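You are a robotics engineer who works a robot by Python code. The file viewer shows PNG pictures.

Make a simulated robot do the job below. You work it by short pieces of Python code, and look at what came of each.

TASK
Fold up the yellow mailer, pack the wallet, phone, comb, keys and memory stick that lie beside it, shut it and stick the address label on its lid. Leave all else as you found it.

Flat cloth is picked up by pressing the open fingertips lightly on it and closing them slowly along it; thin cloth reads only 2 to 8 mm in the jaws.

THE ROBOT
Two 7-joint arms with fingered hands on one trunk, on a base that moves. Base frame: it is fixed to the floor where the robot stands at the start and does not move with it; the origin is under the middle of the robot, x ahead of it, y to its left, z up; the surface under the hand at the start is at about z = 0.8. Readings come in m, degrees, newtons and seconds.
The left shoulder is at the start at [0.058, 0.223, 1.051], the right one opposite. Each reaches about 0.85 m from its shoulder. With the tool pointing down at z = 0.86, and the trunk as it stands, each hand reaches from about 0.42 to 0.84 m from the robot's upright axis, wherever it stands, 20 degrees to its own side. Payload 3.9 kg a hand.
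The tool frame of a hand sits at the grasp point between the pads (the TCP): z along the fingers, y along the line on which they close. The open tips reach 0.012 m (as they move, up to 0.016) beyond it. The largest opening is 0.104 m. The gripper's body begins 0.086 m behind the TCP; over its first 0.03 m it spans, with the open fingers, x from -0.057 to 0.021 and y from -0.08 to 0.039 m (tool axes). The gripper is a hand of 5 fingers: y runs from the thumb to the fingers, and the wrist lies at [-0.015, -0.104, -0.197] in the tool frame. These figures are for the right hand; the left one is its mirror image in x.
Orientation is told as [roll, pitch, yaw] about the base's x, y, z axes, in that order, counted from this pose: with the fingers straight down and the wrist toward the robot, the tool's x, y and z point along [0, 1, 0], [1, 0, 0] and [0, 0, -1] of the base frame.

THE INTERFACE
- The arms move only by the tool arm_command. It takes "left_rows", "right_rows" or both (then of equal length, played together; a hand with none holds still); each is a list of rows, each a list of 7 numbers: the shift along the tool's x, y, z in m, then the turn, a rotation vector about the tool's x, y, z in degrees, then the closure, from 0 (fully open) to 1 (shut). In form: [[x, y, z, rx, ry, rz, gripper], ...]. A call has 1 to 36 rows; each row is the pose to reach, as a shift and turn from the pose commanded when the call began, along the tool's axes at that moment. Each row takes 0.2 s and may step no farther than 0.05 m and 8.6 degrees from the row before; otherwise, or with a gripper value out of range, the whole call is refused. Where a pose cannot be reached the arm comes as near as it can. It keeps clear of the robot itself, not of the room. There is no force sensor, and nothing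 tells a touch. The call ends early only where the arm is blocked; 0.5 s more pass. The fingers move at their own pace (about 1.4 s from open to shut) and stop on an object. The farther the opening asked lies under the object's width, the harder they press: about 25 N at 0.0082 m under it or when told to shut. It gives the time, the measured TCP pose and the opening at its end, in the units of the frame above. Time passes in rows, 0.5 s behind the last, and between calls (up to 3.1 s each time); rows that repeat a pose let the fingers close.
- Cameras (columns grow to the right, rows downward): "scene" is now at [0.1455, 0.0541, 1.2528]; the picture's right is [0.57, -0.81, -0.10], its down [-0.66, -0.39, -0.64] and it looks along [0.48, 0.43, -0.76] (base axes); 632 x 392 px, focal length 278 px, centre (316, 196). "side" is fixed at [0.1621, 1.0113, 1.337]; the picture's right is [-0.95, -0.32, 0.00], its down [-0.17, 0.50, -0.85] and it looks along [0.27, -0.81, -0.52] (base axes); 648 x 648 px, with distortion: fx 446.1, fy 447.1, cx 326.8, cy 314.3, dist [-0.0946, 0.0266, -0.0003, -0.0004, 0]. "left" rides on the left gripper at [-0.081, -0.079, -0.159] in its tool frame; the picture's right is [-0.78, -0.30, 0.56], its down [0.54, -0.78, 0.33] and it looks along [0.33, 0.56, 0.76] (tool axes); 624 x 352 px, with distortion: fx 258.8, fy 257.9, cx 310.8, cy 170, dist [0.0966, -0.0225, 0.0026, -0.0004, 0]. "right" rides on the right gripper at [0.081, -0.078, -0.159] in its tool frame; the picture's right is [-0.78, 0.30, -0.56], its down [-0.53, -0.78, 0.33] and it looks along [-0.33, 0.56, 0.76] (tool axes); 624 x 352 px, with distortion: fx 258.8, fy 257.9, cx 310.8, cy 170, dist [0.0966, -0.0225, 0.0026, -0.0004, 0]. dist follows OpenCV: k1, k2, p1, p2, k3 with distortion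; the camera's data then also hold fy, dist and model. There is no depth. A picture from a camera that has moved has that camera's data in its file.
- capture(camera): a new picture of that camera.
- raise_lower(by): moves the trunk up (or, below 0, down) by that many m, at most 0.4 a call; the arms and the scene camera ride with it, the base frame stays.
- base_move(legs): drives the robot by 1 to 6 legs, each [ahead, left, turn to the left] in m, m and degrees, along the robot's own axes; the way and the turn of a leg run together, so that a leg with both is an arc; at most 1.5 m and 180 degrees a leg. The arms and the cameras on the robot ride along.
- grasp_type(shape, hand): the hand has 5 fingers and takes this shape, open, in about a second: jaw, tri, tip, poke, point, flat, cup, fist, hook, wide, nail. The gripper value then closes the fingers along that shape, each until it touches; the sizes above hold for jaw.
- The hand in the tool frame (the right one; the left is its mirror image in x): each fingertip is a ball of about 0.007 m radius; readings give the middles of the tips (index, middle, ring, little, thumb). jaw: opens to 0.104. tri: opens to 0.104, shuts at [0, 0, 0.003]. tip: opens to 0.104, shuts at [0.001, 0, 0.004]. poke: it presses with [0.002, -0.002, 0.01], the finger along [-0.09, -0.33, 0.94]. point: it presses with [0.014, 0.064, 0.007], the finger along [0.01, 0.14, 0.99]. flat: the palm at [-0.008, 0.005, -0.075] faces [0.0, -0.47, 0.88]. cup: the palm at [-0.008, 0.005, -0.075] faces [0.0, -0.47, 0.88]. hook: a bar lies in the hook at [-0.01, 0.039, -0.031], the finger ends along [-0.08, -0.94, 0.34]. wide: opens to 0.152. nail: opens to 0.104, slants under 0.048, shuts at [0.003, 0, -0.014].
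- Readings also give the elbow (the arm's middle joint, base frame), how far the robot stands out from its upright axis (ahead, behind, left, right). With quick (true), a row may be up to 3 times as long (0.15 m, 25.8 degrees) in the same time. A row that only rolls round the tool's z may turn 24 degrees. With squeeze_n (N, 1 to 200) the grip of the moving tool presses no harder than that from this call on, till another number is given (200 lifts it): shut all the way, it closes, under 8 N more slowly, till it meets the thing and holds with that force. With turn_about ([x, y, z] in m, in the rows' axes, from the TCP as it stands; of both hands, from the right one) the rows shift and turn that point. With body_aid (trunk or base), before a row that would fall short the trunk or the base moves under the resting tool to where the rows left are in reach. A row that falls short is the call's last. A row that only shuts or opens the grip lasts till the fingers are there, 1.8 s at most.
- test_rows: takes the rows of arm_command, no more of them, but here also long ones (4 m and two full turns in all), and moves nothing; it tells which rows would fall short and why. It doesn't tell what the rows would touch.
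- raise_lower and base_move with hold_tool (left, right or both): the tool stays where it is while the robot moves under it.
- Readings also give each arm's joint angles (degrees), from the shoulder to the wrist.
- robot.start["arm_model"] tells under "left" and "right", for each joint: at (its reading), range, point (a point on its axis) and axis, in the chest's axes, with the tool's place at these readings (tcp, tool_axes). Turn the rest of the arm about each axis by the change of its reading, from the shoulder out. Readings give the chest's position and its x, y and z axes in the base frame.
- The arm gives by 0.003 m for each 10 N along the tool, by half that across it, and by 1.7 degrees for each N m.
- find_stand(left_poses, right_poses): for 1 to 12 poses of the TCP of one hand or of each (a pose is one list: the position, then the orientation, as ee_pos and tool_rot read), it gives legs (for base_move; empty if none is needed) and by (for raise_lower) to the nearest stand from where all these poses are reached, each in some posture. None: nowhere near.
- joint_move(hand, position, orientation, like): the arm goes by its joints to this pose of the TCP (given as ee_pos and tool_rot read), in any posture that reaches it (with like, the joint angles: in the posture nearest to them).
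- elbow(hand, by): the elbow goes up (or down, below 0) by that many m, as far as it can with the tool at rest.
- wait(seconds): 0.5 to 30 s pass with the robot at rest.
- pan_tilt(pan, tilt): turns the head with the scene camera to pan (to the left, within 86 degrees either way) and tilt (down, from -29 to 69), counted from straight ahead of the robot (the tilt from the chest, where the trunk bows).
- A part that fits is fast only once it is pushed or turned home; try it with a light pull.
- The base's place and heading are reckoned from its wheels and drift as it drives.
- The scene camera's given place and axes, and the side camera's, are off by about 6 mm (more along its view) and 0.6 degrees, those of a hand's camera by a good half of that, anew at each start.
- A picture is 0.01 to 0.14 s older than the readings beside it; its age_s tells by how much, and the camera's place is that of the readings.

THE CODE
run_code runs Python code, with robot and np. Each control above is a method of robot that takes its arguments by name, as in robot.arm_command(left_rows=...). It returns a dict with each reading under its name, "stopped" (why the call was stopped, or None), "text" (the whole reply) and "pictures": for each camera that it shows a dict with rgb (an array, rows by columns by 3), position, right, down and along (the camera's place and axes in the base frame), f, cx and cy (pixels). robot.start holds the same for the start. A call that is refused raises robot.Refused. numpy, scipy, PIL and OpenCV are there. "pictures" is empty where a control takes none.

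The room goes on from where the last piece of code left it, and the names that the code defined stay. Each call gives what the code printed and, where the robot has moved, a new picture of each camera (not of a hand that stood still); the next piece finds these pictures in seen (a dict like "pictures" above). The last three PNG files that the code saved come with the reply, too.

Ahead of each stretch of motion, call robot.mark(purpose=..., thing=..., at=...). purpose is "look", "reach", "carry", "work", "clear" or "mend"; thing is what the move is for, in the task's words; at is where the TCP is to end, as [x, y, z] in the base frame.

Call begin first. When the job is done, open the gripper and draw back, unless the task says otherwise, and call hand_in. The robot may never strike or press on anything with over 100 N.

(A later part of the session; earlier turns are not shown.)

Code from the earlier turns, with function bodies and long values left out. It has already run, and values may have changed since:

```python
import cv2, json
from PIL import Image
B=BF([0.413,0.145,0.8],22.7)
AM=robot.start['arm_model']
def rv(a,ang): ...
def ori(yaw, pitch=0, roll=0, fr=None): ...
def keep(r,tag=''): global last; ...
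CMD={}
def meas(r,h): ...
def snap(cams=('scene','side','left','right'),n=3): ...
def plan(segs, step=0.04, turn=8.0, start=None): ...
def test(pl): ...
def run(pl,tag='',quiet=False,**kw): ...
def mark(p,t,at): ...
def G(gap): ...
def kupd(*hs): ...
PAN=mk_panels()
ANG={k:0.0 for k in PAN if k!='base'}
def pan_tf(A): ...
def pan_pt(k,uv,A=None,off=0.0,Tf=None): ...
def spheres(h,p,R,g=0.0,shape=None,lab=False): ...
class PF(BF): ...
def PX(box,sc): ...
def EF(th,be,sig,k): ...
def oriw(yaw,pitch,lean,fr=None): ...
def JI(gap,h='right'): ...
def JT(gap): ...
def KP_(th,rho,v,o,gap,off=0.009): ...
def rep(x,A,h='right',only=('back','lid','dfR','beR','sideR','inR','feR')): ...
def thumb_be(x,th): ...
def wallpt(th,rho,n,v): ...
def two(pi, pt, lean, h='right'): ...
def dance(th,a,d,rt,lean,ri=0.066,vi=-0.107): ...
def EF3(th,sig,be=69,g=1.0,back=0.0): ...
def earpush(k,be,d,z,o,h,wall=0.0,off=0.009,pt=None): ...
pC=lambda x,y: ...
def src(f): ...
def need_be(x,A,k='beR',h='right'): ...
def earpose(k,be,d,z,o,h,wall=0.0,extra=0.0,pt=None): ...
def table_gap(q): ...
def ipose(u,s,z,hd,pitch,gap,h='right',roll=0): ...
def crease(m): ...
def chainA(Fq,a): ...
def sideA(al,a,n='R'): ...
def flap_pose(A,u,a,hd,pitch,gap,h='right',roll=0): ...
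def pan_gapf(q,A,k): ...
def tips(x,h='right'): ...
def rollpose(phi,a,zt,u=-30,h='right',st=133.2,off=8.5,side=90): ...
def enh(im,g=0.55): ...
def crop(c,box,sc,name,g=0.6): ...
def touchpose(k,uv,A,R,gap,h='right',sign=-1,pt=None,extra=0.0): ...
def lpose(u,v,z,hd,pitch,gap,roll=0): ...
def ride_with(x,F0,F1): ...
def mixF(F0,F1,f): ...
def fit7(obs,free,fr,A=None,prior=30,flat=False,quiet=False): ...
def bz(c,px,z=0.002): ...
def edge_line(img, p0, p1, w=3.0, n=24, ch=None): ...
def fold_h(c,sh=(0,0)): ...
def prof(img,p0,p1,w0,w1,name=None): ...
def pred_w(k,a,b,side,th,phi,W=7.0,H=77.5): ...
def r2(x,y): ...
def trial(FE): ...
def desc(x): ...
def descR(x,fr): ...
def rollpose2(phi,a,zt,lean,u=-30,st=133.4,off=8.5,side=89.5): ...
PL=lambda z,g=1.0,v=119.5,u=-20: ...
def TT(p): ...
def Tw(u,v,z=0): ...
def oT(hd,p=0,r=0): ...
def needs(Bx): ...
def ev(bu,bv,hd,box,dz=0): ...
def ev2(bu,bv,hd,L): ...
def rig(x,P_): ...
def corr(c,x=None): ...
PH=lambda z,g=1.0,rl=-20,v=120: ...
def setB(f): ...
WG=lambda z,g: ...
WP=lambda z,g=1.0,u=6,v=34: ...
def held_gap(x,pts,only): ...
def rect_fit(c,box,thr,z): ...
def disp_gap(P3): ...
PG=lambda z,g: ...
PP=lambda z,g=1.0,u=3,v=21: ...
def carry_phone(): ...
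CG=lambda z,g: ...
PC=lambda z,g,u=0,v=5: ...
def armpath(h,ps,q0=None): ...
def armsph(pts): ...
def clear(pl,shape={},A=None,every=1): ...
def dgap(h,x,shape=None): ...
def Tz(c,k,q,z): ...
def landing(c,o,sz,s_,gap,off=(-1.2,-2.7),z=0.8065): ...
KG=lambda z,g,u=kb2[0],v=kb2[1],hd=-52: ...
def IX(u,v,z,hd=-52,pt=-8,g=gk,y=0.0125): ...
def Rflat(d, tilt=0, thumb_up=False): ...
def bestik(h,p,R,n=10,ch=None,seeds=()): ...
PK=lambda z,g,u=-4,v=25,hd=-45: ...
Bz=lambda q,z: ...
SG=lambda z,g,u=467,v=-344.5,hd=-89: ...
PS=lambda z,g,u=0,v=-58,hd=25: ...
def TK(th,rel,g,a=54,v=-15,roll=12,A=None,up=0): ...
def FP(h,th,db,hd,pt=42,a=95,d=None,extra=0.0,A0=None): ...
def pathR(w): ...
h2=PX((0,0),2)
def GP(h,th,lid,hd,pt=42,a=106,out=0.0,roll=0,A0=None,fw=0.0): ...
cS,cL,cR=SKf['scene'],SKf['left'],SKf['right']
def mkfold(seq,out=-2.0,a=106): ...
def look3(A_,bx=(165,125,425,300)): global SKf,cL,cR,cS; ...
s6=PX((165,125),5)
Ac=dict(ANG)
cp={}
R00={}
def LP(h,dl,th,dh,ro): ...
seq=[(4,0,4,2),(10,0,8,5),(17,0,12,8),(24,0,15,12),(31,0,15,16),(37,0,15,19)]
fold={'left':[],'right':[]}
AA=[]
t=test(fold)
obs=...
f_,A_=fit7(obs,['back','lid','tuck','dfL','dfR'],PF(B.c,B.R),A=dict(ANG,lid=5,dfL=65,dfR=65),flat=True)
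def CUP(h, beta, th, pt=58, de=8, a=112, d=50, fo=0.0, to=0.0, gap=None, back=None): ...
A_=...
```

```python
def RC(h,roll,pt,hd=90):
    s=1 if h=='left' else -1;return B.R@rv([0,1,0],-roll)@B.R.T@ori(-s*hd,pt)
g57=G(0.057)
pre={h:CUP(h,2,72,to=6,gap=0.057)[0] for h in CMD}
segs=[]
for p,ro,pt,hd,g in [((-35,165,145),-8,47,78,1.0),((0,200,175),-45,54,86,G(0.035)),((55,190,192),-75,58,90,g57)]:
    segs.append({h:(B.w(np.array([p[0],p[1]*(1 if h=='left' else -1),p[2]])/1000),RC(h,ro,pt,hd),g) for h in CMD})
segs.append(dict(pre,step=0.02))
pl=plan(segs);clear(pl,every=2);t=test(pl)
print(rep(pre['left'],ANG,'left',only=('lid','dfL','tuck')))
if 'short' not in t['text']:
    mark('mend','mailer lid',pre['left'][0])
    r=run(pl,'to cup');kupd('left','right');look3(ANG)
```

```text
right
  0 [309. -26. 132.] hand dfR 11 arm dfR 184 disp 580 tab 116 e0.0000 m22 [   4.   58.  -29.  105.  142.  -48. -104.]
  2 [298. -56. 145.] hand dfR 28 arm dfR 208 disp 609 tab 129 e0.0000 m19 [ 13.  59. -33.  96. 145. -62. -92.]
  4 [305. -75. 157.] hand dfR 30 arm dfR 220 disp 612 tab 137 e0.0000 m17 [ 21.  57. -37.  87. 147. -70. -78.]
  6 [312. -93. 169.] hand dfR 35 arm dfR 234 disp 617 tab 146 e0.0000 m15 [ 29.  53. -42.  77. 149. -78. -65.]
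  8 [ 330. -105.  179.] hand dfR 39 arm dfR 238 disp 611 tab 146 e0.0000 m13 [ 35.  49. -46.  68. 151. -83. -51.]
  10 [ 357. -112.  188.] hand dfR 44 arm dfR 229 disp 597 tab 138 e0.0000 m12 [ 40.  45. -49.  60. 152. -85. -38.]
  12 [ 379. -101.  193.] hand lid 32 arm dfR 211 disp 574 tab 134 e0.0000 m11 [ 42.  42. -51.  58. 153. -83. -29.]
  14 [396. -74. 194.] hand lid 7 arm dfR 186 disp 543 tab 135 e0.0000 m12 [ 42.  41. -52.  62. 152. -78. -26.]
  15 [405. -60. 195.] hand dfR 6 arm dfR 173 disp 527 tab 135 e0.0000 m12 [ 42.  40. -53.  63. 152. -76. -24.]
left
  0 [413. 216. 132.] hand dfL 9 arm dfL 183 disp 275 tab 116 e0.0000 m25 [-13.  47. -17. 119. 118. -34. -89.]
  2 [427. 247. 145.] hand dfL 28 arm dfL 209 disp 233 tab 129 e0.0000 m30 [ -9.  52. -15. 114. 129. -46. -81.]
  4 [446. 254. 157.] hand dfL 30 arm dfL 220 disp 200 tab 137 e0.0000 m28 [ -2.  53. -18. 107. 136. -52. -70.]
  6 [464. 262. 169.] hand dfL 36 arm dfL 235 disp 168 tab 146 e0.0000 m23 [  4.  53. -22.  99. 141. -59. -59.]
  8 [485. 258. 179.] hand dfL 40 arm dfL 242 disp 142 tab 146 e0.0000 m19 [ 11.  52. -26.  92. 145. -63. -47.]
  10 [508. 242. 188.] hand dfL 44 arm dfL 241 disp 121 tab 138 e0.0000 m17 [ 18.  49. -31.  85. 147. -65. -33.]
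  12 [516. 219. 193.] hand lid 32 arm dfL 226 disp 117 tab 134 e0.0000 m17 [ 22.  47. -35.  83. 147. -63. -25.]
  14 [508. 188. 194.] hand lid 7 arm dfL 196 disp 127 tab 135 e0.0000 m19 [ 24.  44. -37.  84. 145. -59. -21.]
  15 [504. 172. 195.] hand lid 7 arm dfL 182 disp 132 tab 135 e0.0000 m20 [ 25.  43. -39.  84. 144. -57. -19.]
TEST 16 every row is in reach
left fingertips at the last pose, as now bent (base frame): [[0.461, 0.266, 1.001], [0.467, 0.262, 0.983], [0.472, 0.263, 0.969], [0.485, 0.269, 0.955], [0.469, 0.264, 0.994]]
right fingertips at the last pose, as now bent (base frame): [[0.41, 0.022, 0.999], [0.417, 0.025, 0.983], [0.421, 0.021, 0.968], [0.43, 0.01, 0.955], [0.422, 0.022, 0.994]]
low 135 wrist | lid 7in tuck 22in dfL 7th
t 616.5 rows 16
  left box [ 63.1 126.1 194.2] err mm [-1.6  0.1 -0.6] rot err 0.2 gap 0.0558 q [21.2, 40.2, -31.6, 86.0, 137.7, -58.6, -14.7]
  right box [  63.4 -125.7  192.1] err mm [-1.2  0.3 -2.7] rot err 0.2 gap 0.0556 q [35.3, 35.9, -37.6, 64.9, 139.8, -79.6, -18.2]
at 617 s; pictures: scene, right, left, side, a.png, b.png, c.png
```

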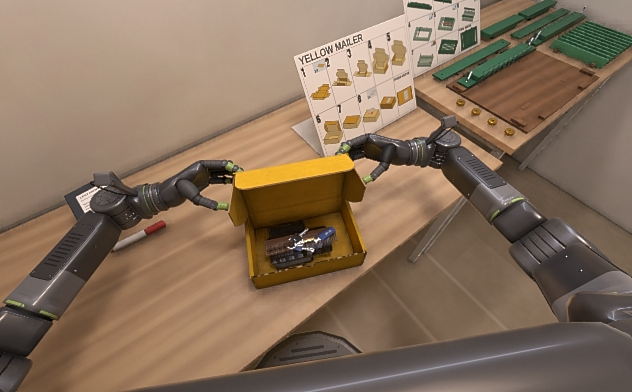

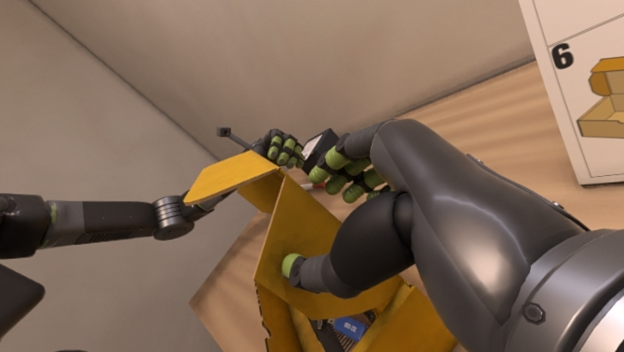

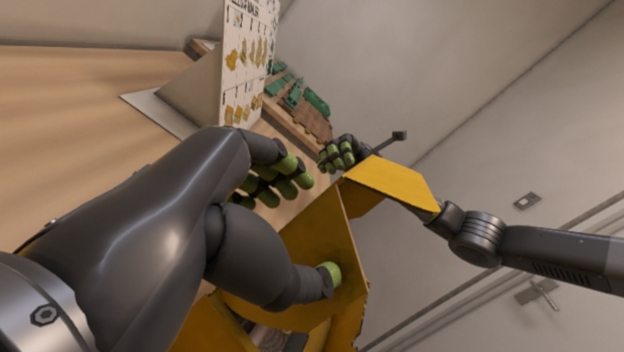

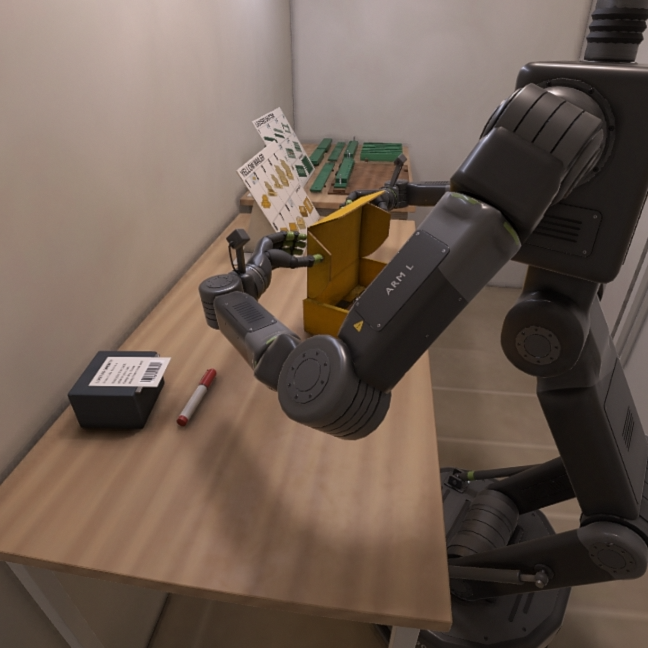

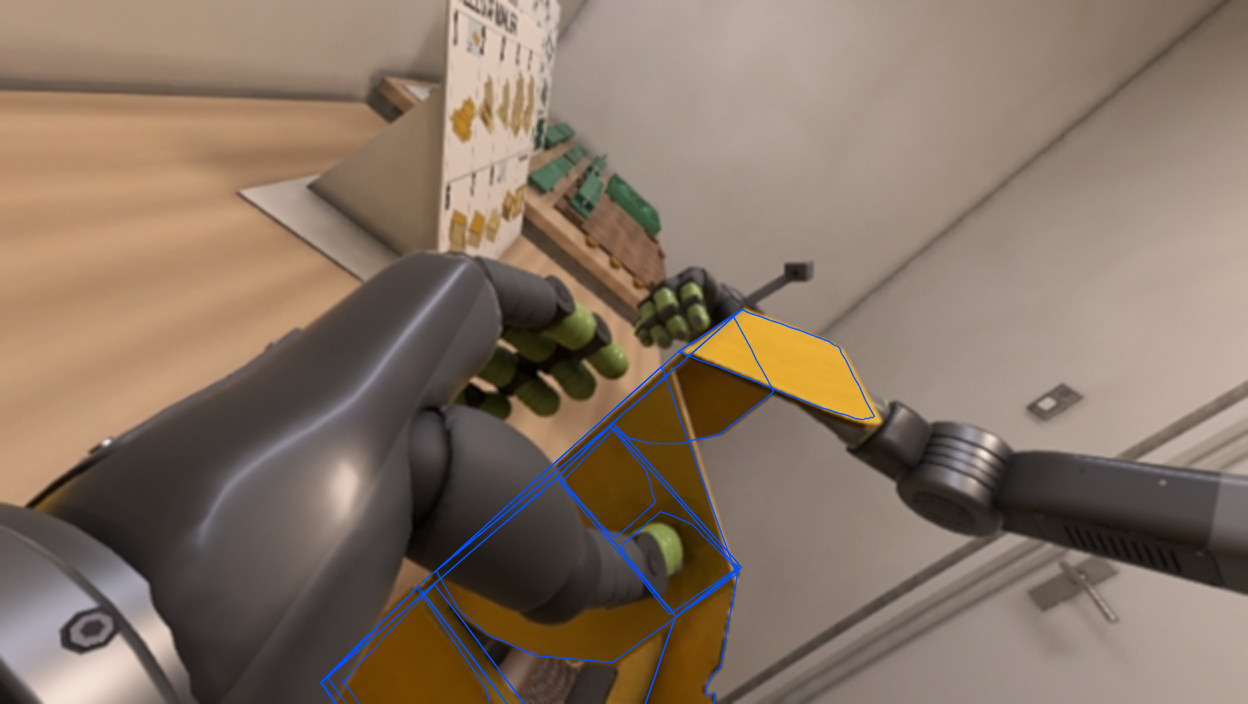

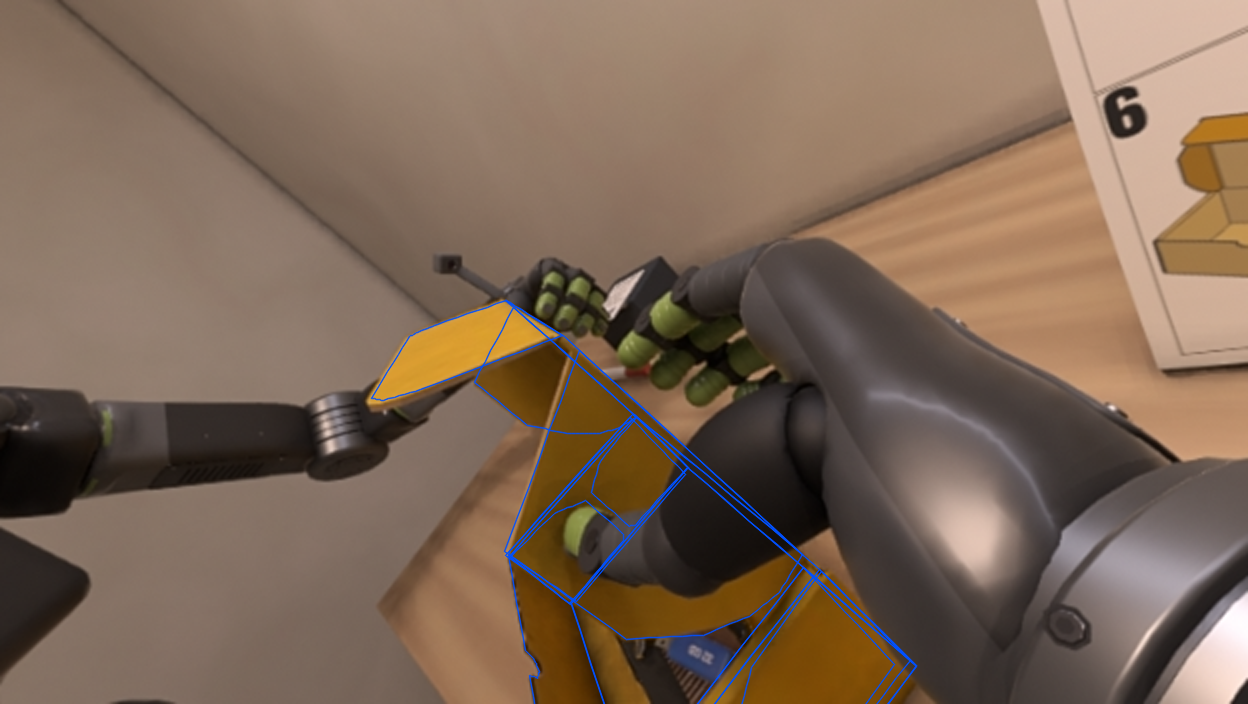

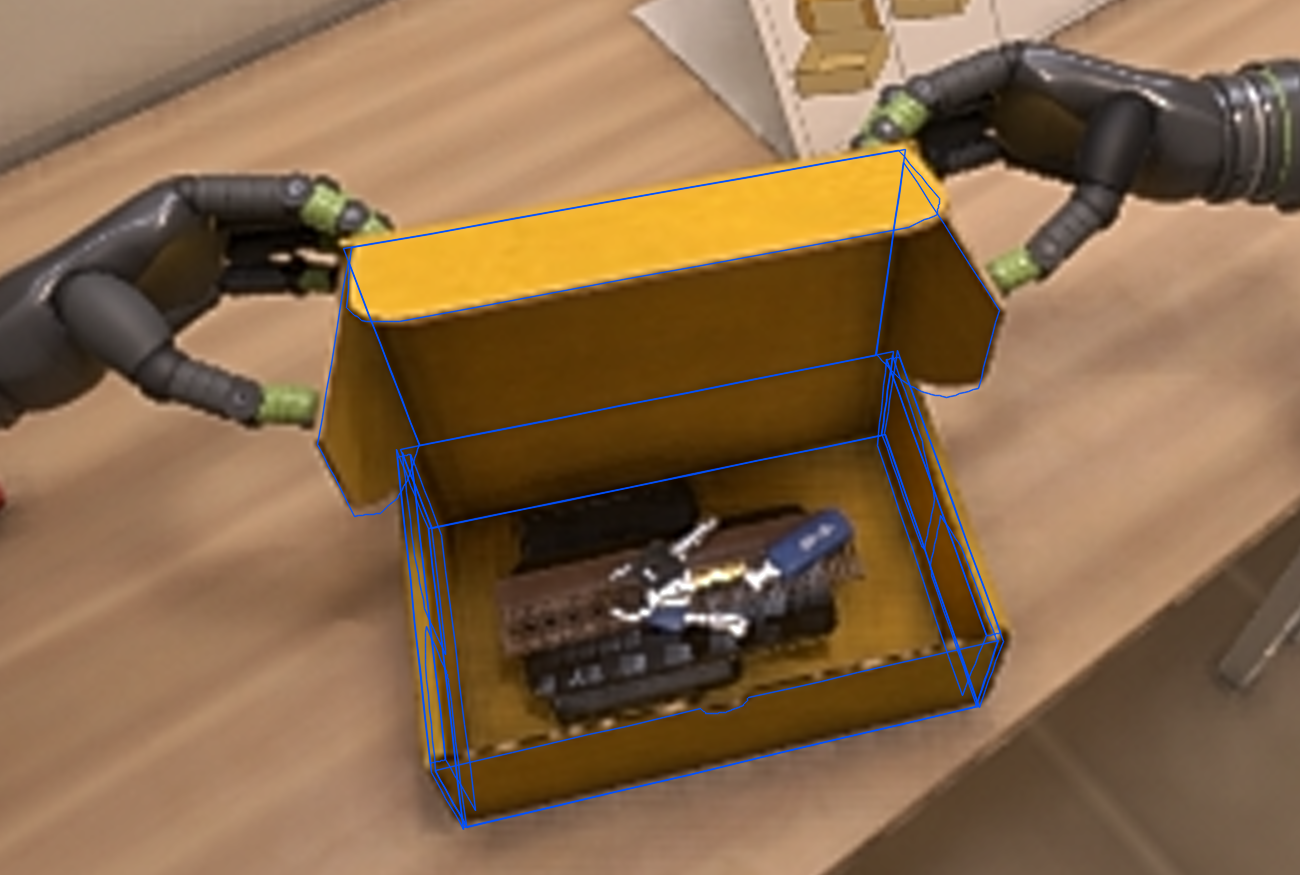

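```python
seq=[(2,80),(3,89),(5,96),(12,96),(20,96),(28,96),(36,95),(44,95),(51,94),(56,93)]
fold={h:[CUP(h,be,th,gap=0.057)[0] for be,th in seq] for h in CMD};AA=[CUP('left',be,th,gap=0.057)[1] for be,th in seq]
t=test(fold)
if 'short' not in t['text']:
    mark('work','mailer lid',fold['left'][-1][0])
    r=run({h:fold[h][:6] for h in fold},'cup 28');look3(AA[5])
```

```text
TEST 10 every row is in reach
left fingertips at the last pose, as now bent (base frame): [[0.373, 0.239, 0.956], [0.388, 0.236, 0.949], [0.404, 0.236, 0.944], [0.423, 0.241, 0.945], [0.36, 0.281, 0.9]]
right fingertips at the last pose, as now bent (base frame): [[0.339, 0.082, 0.956], [0.355, 0.079, 0.949], [0.37, 0.073, 0.944], [0.384, 0.06, 0.945], [0.311, 0.048, 0.9]]
t 618.3 rows 6
  left box [  8.1 101.1 173.6] err mm [0. 1. 1.] rot err 0.1 gap 0.0576 q [10.8, 37.8, -26.5, 95.8, 132.9, -55.9, -39.7]
  right box [  7.1 -99.1 174.5] err mm [-1.   0.9  1.9] rot err 0.2 gap 0.0570 q [23.0, 37.9, -31.2, 80.1, 137.9, -74.4, -42.0]
at 618 s; pictures: scene, right, left, side, a.png, b.png, c.png
```

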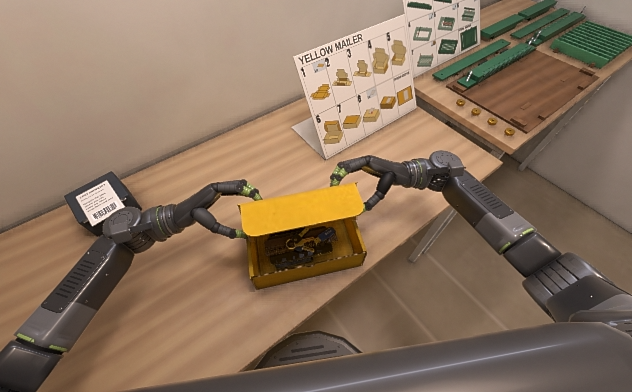

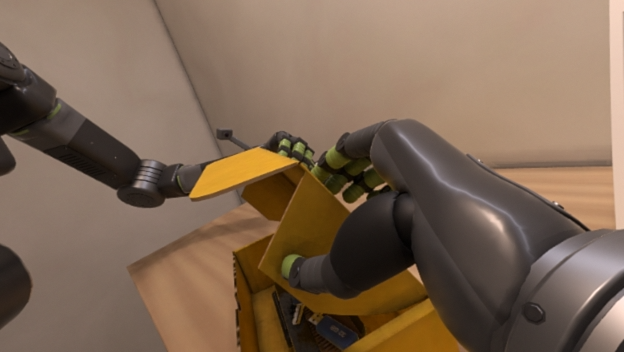

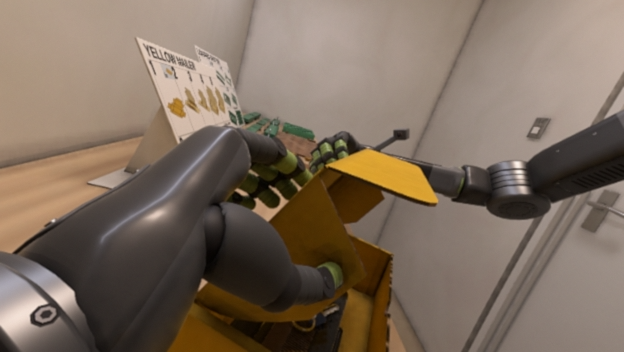

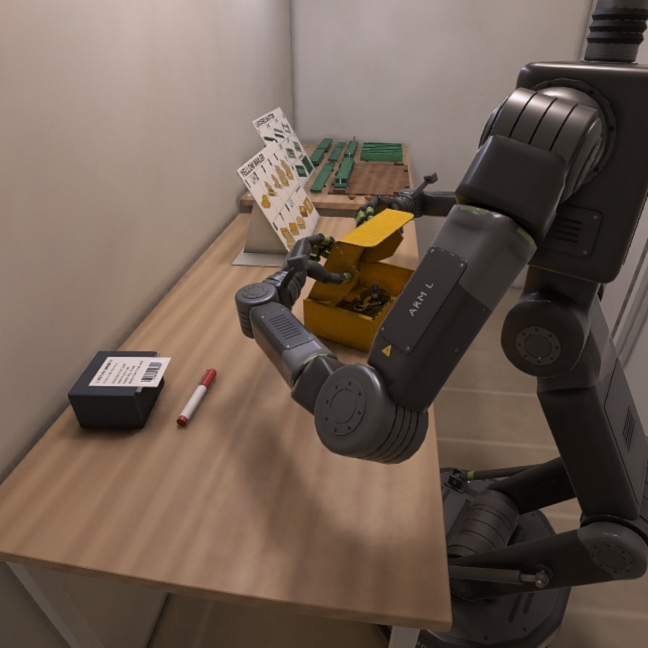

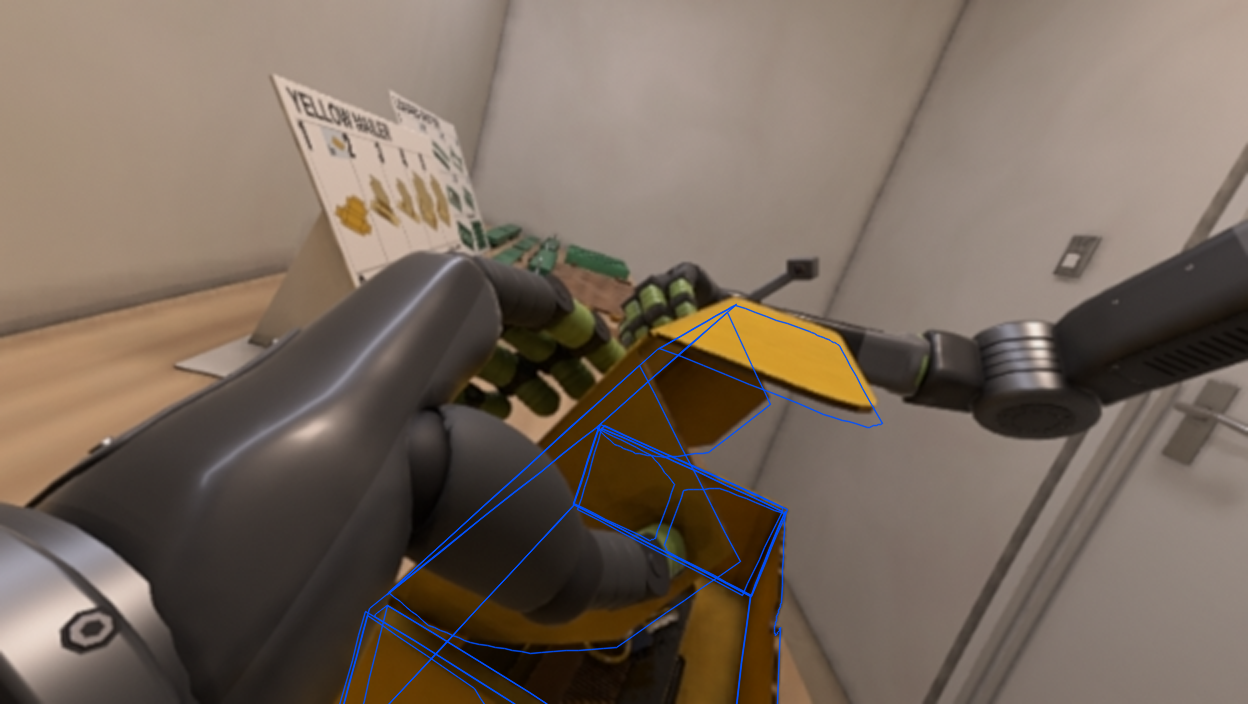

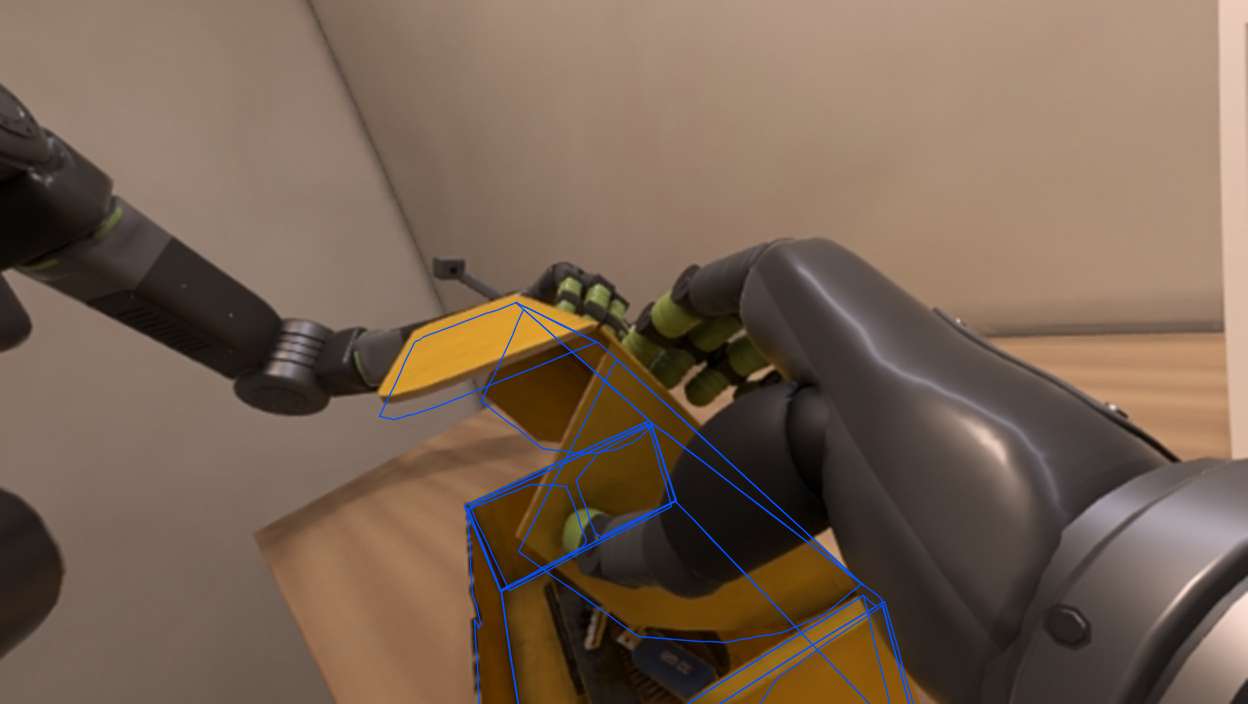

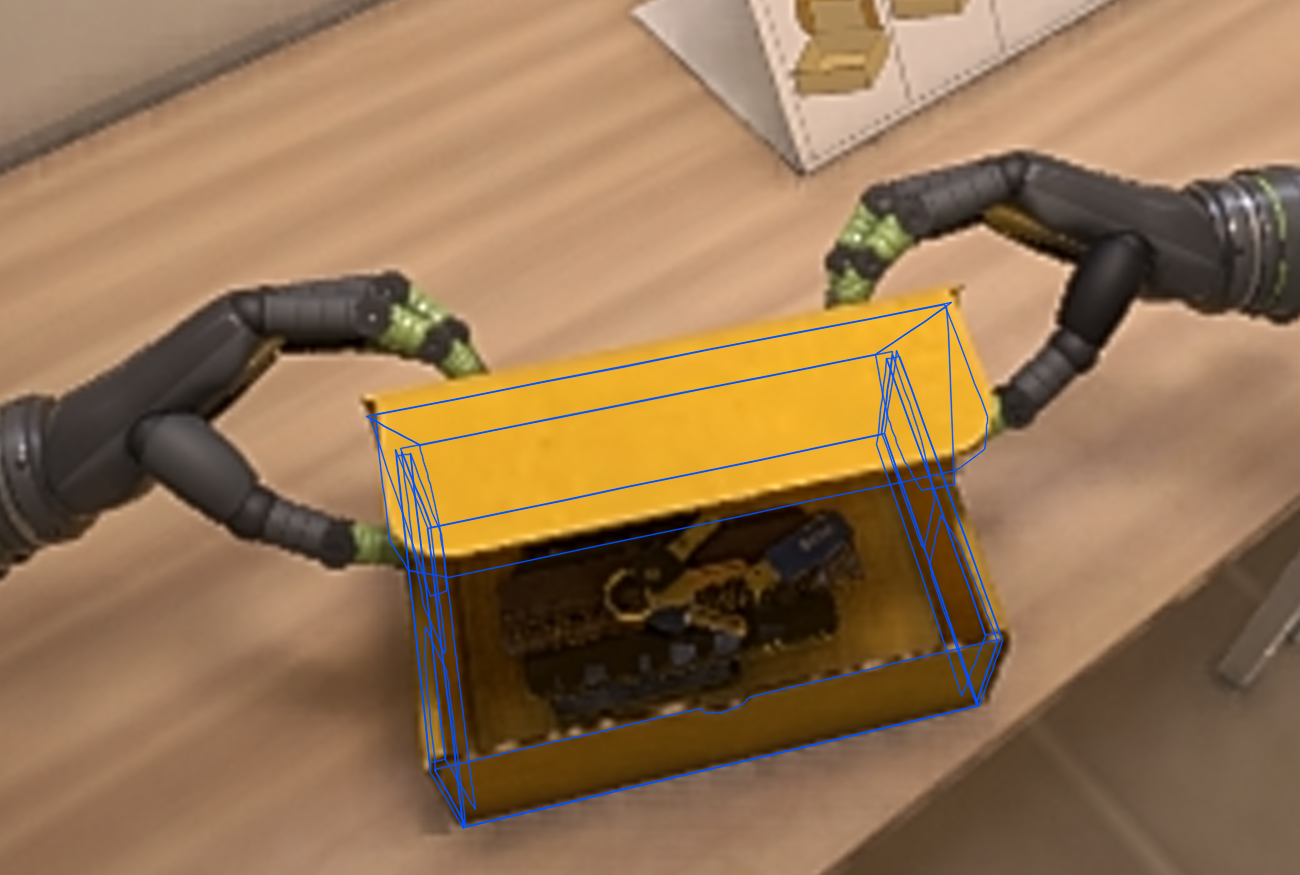

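```python
r=run({h:fold[h][6:] for h in fold},'cup 56');look3(dict(AA[-1],lid=AA[-1]['lid']-2),bx=(165,150,425,325))
```

```text
t 620.3 rows 4
  left box [-25.6 104.3 128.8] err mm [1.8 1.6 0.5] rot err 0.3 gap 0.0566 q [1.4, 32.8, -19.5, 96.5, 128.5, -62.6, -70.7]
  right box [ -29.4 -106.1  128.1] err mm [-2.  -3.4 -0.2] rot err 0.2 gap 0.0569 q [13.9, 35.7, -23.9, 81.4, 134.1, -80.3, -72.4]
at 620 s; pictures: scene, right, left, side, a.png, b.png, c.png
```

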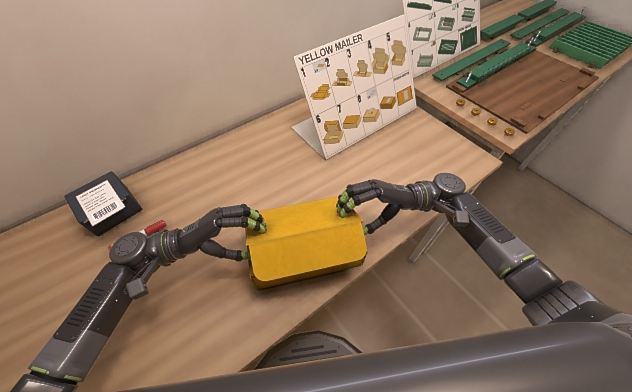

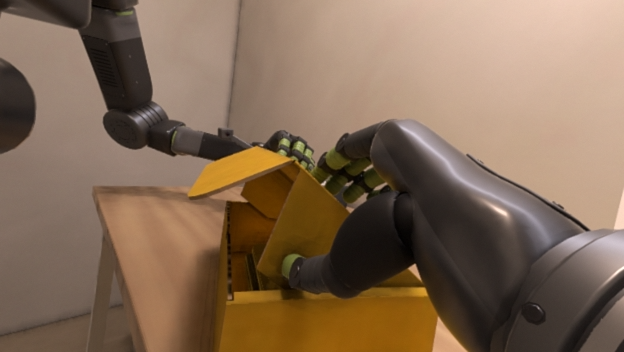

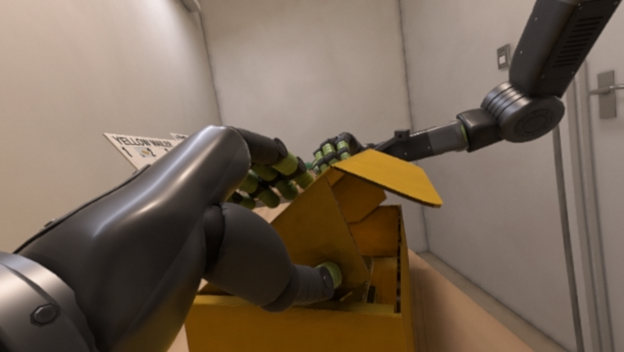

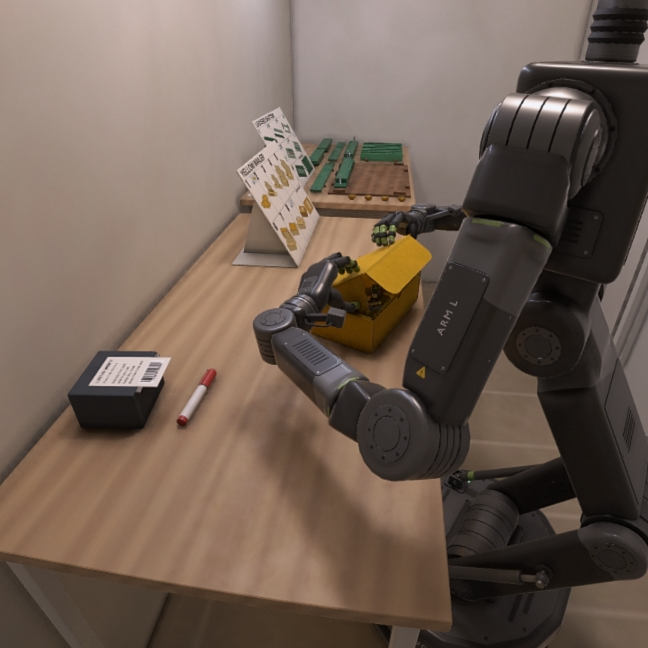

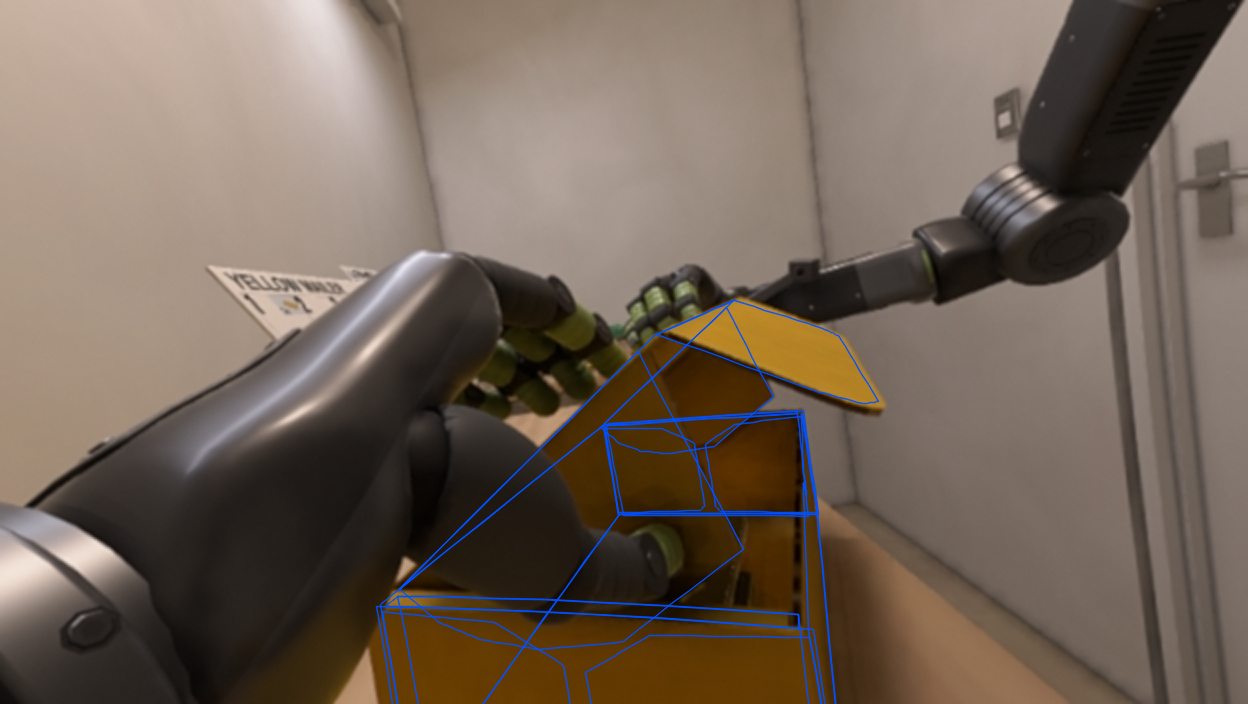

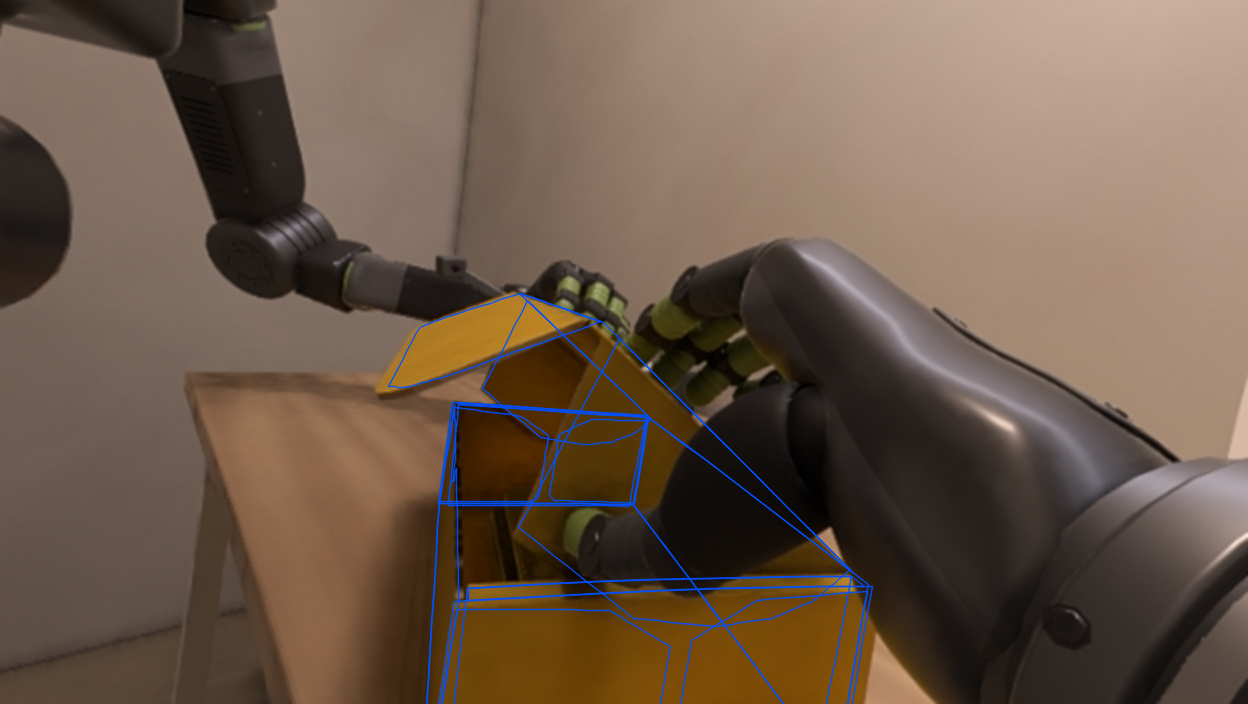

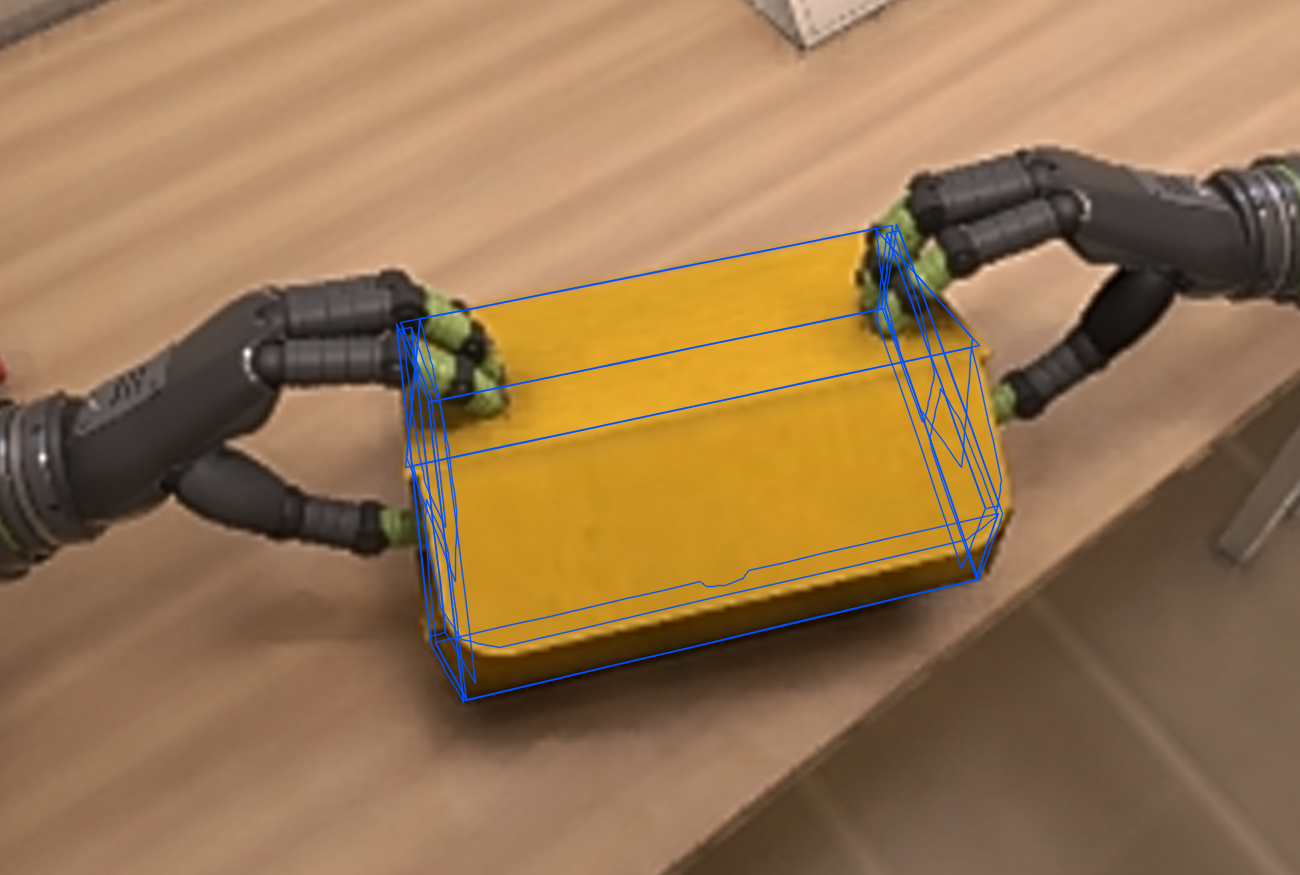

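```python
import inspect
print(PAN)
A=dict(ANG,lid=55,dfL=92,dfR=92)
look3(A)
```

```text
{'base': (None, None, None, [(-79, -124), (79, -124), (79, 124), (-79, 124)]), 'front': ('base', (-79, 0), (0, 1), [(-79, -122.5), (-79, 122.5), (-156, 122.5), (-156, 10.5), (-149, 8), (-145.5, 0), (-149, -8), (-156, -10.5), (-156, -122.5)]), 'back': ('base', (79, 0), (0, -1), [(79, -122), (157, -122), (157, 122), (79, 122)]), 'lid': ('back', (157, 0), (0, -1), [(157, -113), (309, -113), (309, 113), (157, 113)]), 'tuck': ('lid', (309, 0), (0, -1), [(309, -110), (362, -109.5), (375, -104), (381, -91), (381, 91), (375, 104), (362, 109.5), (309, 110)]), 'feL': ('front', (0, 122.5), (1, 0), [(-81, 122.5), (-82, 193), (-86, 197), (-137, 197), (-151, 172), (-154, 122.5)]), 'beL': ('back', (0, 122), (1, 0), [(81, 122), (82, 193), (86, 197), (137, 197), (151, 172), (154, 122)]), 'dfL': ('lid', (0, 113), (1, 0), [(158, 113), (162, 133), (172, 149), (190, 166), (221, 183), (280, 183), (301, 113)]), 'sideL': ('base', (0, 124), (1, 0), [(-79.5, 124), (79.5, 124), (79.5, 202.5), (-79.5, 202.5)]), 'stripL': ('sideL', (0, 202.5), (1, 0), [(-75.5, 202.5), (75.5, 202.5), (75.5, 209), (-75.5, 209)]), 'inL': ('stripL', (0, 209), (1, 0), [(-75.5, 209), (75.5, 209), (72.7, 286), (-72.7, 286)]), 'feR': ('front', (0, -122.5), (-1, 0), [(-81, -122.5), (-82, -193), (-86, -197), (-137, -197), (-151, -172), (-154, -122.5)]), 'beR': ('back', (0, -122), (-1, 0), [(81, -122), (82, -193), (86, -197), (137, -197), (151, -172), (154, -122)]), 'dfR': ('lid', (0, -113), (-1, 0), [(158, -113), (162, -133), (172, -149), (190, -166), (221, -183), (280, -183), (301, -113)]), 'sideR': ('base', (0, -124), (-1, 0), [(-79.5, -124), (79.5, -124), (79.5, -202.5), (-79.5, -202.5)]), 'stripR': ('sideR', (0, -202.5), (-1, 0), [(-75.5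, -202.5), (75.5, -202.5), (75.5, -209), (-75.5, -209)]), 'inR': ('stripR', (0, -209), (-1, 0), [(-75.5, -209), (75.5, -209), (72.7, -286), (-72.7, -286)])}
at 620 s; pictures: a.png, b.png, c.png
```

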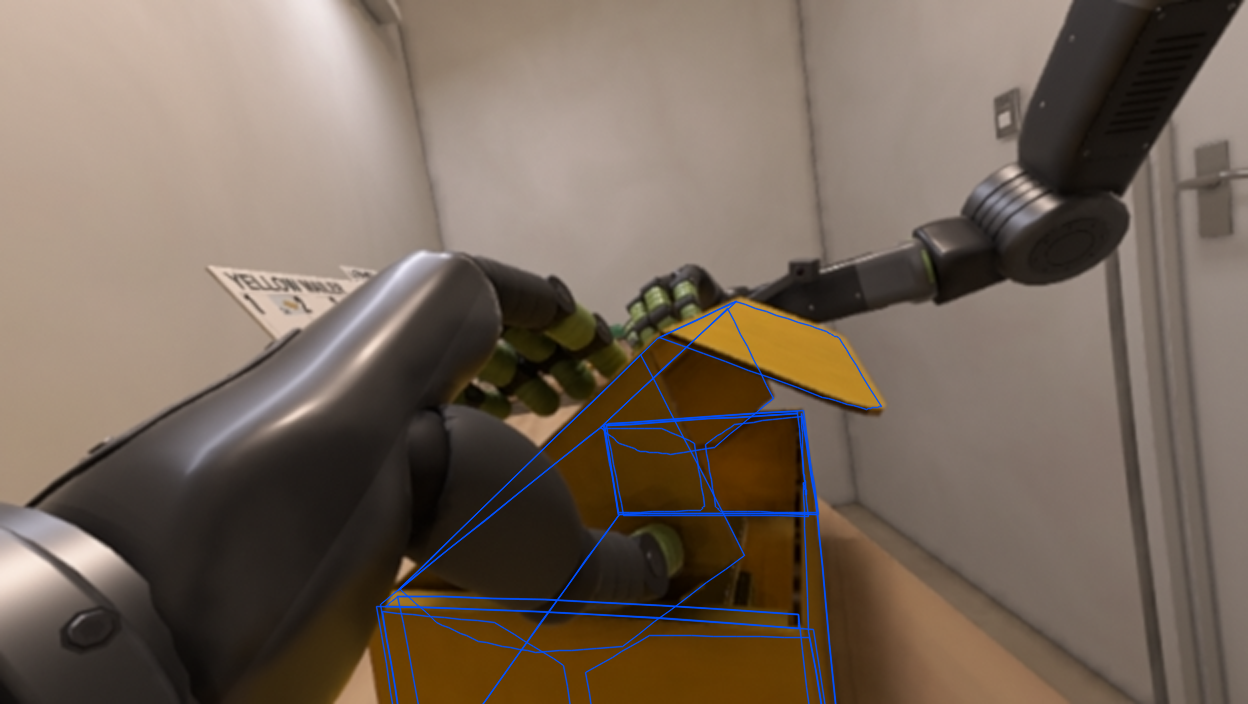

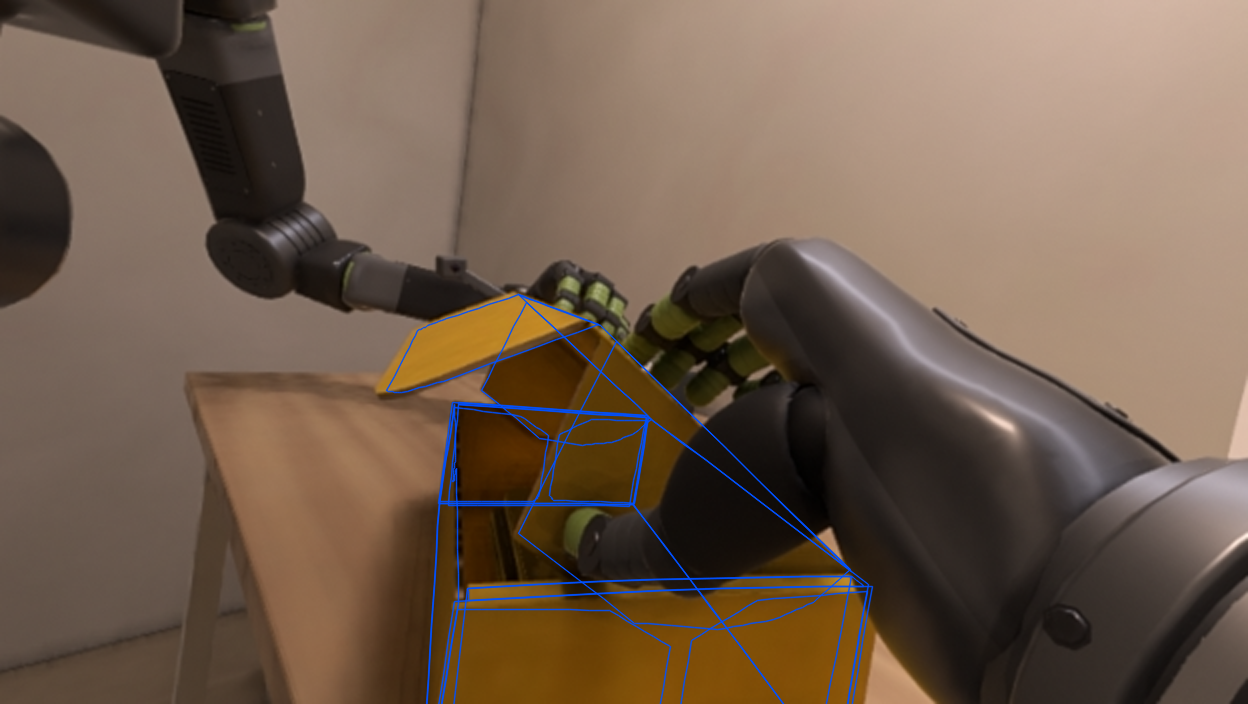

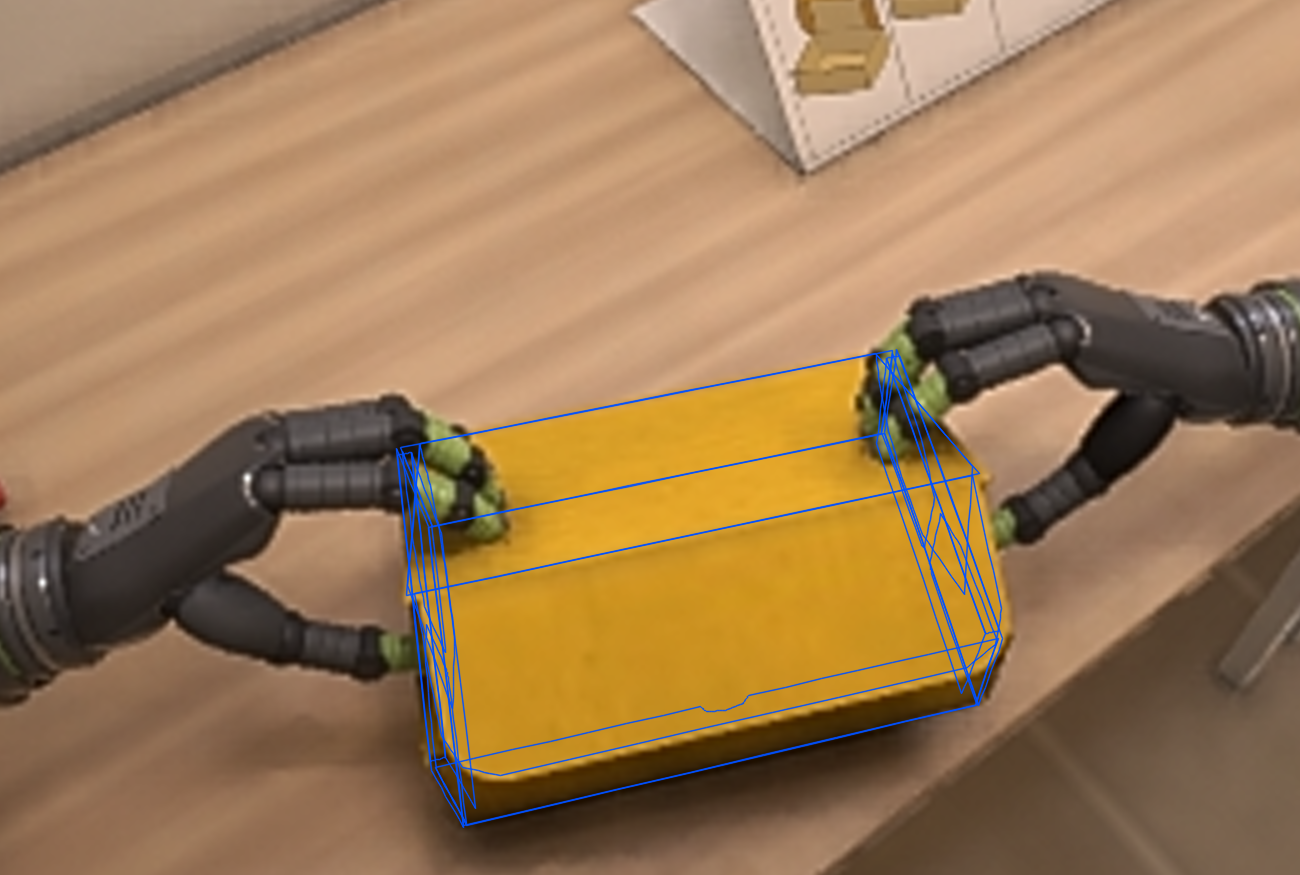

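```python
SK=snap(('scene','side'),3)
Image.fromarray(cv2.resize(SK['scene']['rgb'],None,fx=2,fy=2,interpolation=cv2.INTER_CUBIC)).save('a.png')
Image.fromarray(cv2.resize(SK['side']['rgb'],None,fx=2,fy=2,interpolation=cv2.INTER_CUBIC)).save('b.png')
print(last['text'])
print(CMD['left'][0],CMD['right'][0]); print(AM['left']['range'],AM['right']['range'])
```

```text
t: 620.3
left_ee_pos: [0.3723, 0.2635, 0.9293]
left_tool_rot: [-42.6, -49.9, -66.6]
left_finger_gap: 0.0566
left_shape: jaw
left_fingertips: [[-0.0071, 0.034, 0.0047], [0.0109, 0.0348, 0.0036], [0.0282, 0.0358, 0.0003], [0.0435, 0.0379, -0.0121], [0.0, -0.0362, 0.003]]
left_joint angles: [1.4, 32.8, -19.5, 96.5, 128.5, -62.6, -70.7]
left_elbow: [0.1947, 0.6505, 0.9743]
right_ee_pos: [0.3257, 0.0582, 0.9286]
right_tool_rot: [42.4, -49.6, 43.2]
right_finger_gap: 0.0569
right_shape: jaw
right_fingertips: [[0.006, 0.0349, 0.0046], [-0.0108, 0.0357, 0.0038], [-0.0287, 0.0361, 0.0002], [-0.0419, 0.0383, -0.0116], [-0.0004, -0.037, 0.0032]]
right_joint angles: [13.9, 35.7, -23.9, 81.4, 134.1, -80.3, -72.4]
right_elbow: [0.0049, -0.1306, 0.9889]
left joints allow a turn about the tool's z of: [130.0, -50.0]
right joints allow a turn about the tool's z of: [260.0, -100.0]
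trunk travel left (down, up): [-0.365, 0.027]
robot x, y, heading: [0.0377, 0.2842, -17.3]
stands out: [0.432, 0.324, 0.471, 0.483]
chest position: [0.0113, 0.2947, 1.2518]
chest axes: [[0.9538, -0.3005, -0.0032], [0.3005, 0.9538, 0.0], [0.003, -0.001, 1.0]]
head pan, tilt: [-7.9, 55.0]
[0.3703 0.2623 0.9288] [0.3284 0.0611 0.9288]
[[-66.0, 170.0], [-23.0, 147.0], [-147.0, 147.0], [2.0, 144.0], [-164.0, 164.0], [-115.0, 115.0], [-172.0, 172.0]] [[-66.0, 170.0], [-23.0, 147.0], [-147.0, 147.0], [2.0, 144.0], [-164.0, 164.0], [-115.0, 115.0], [-172.0, 172.0]]
at 620 s; pictures: a.png, b.png
```

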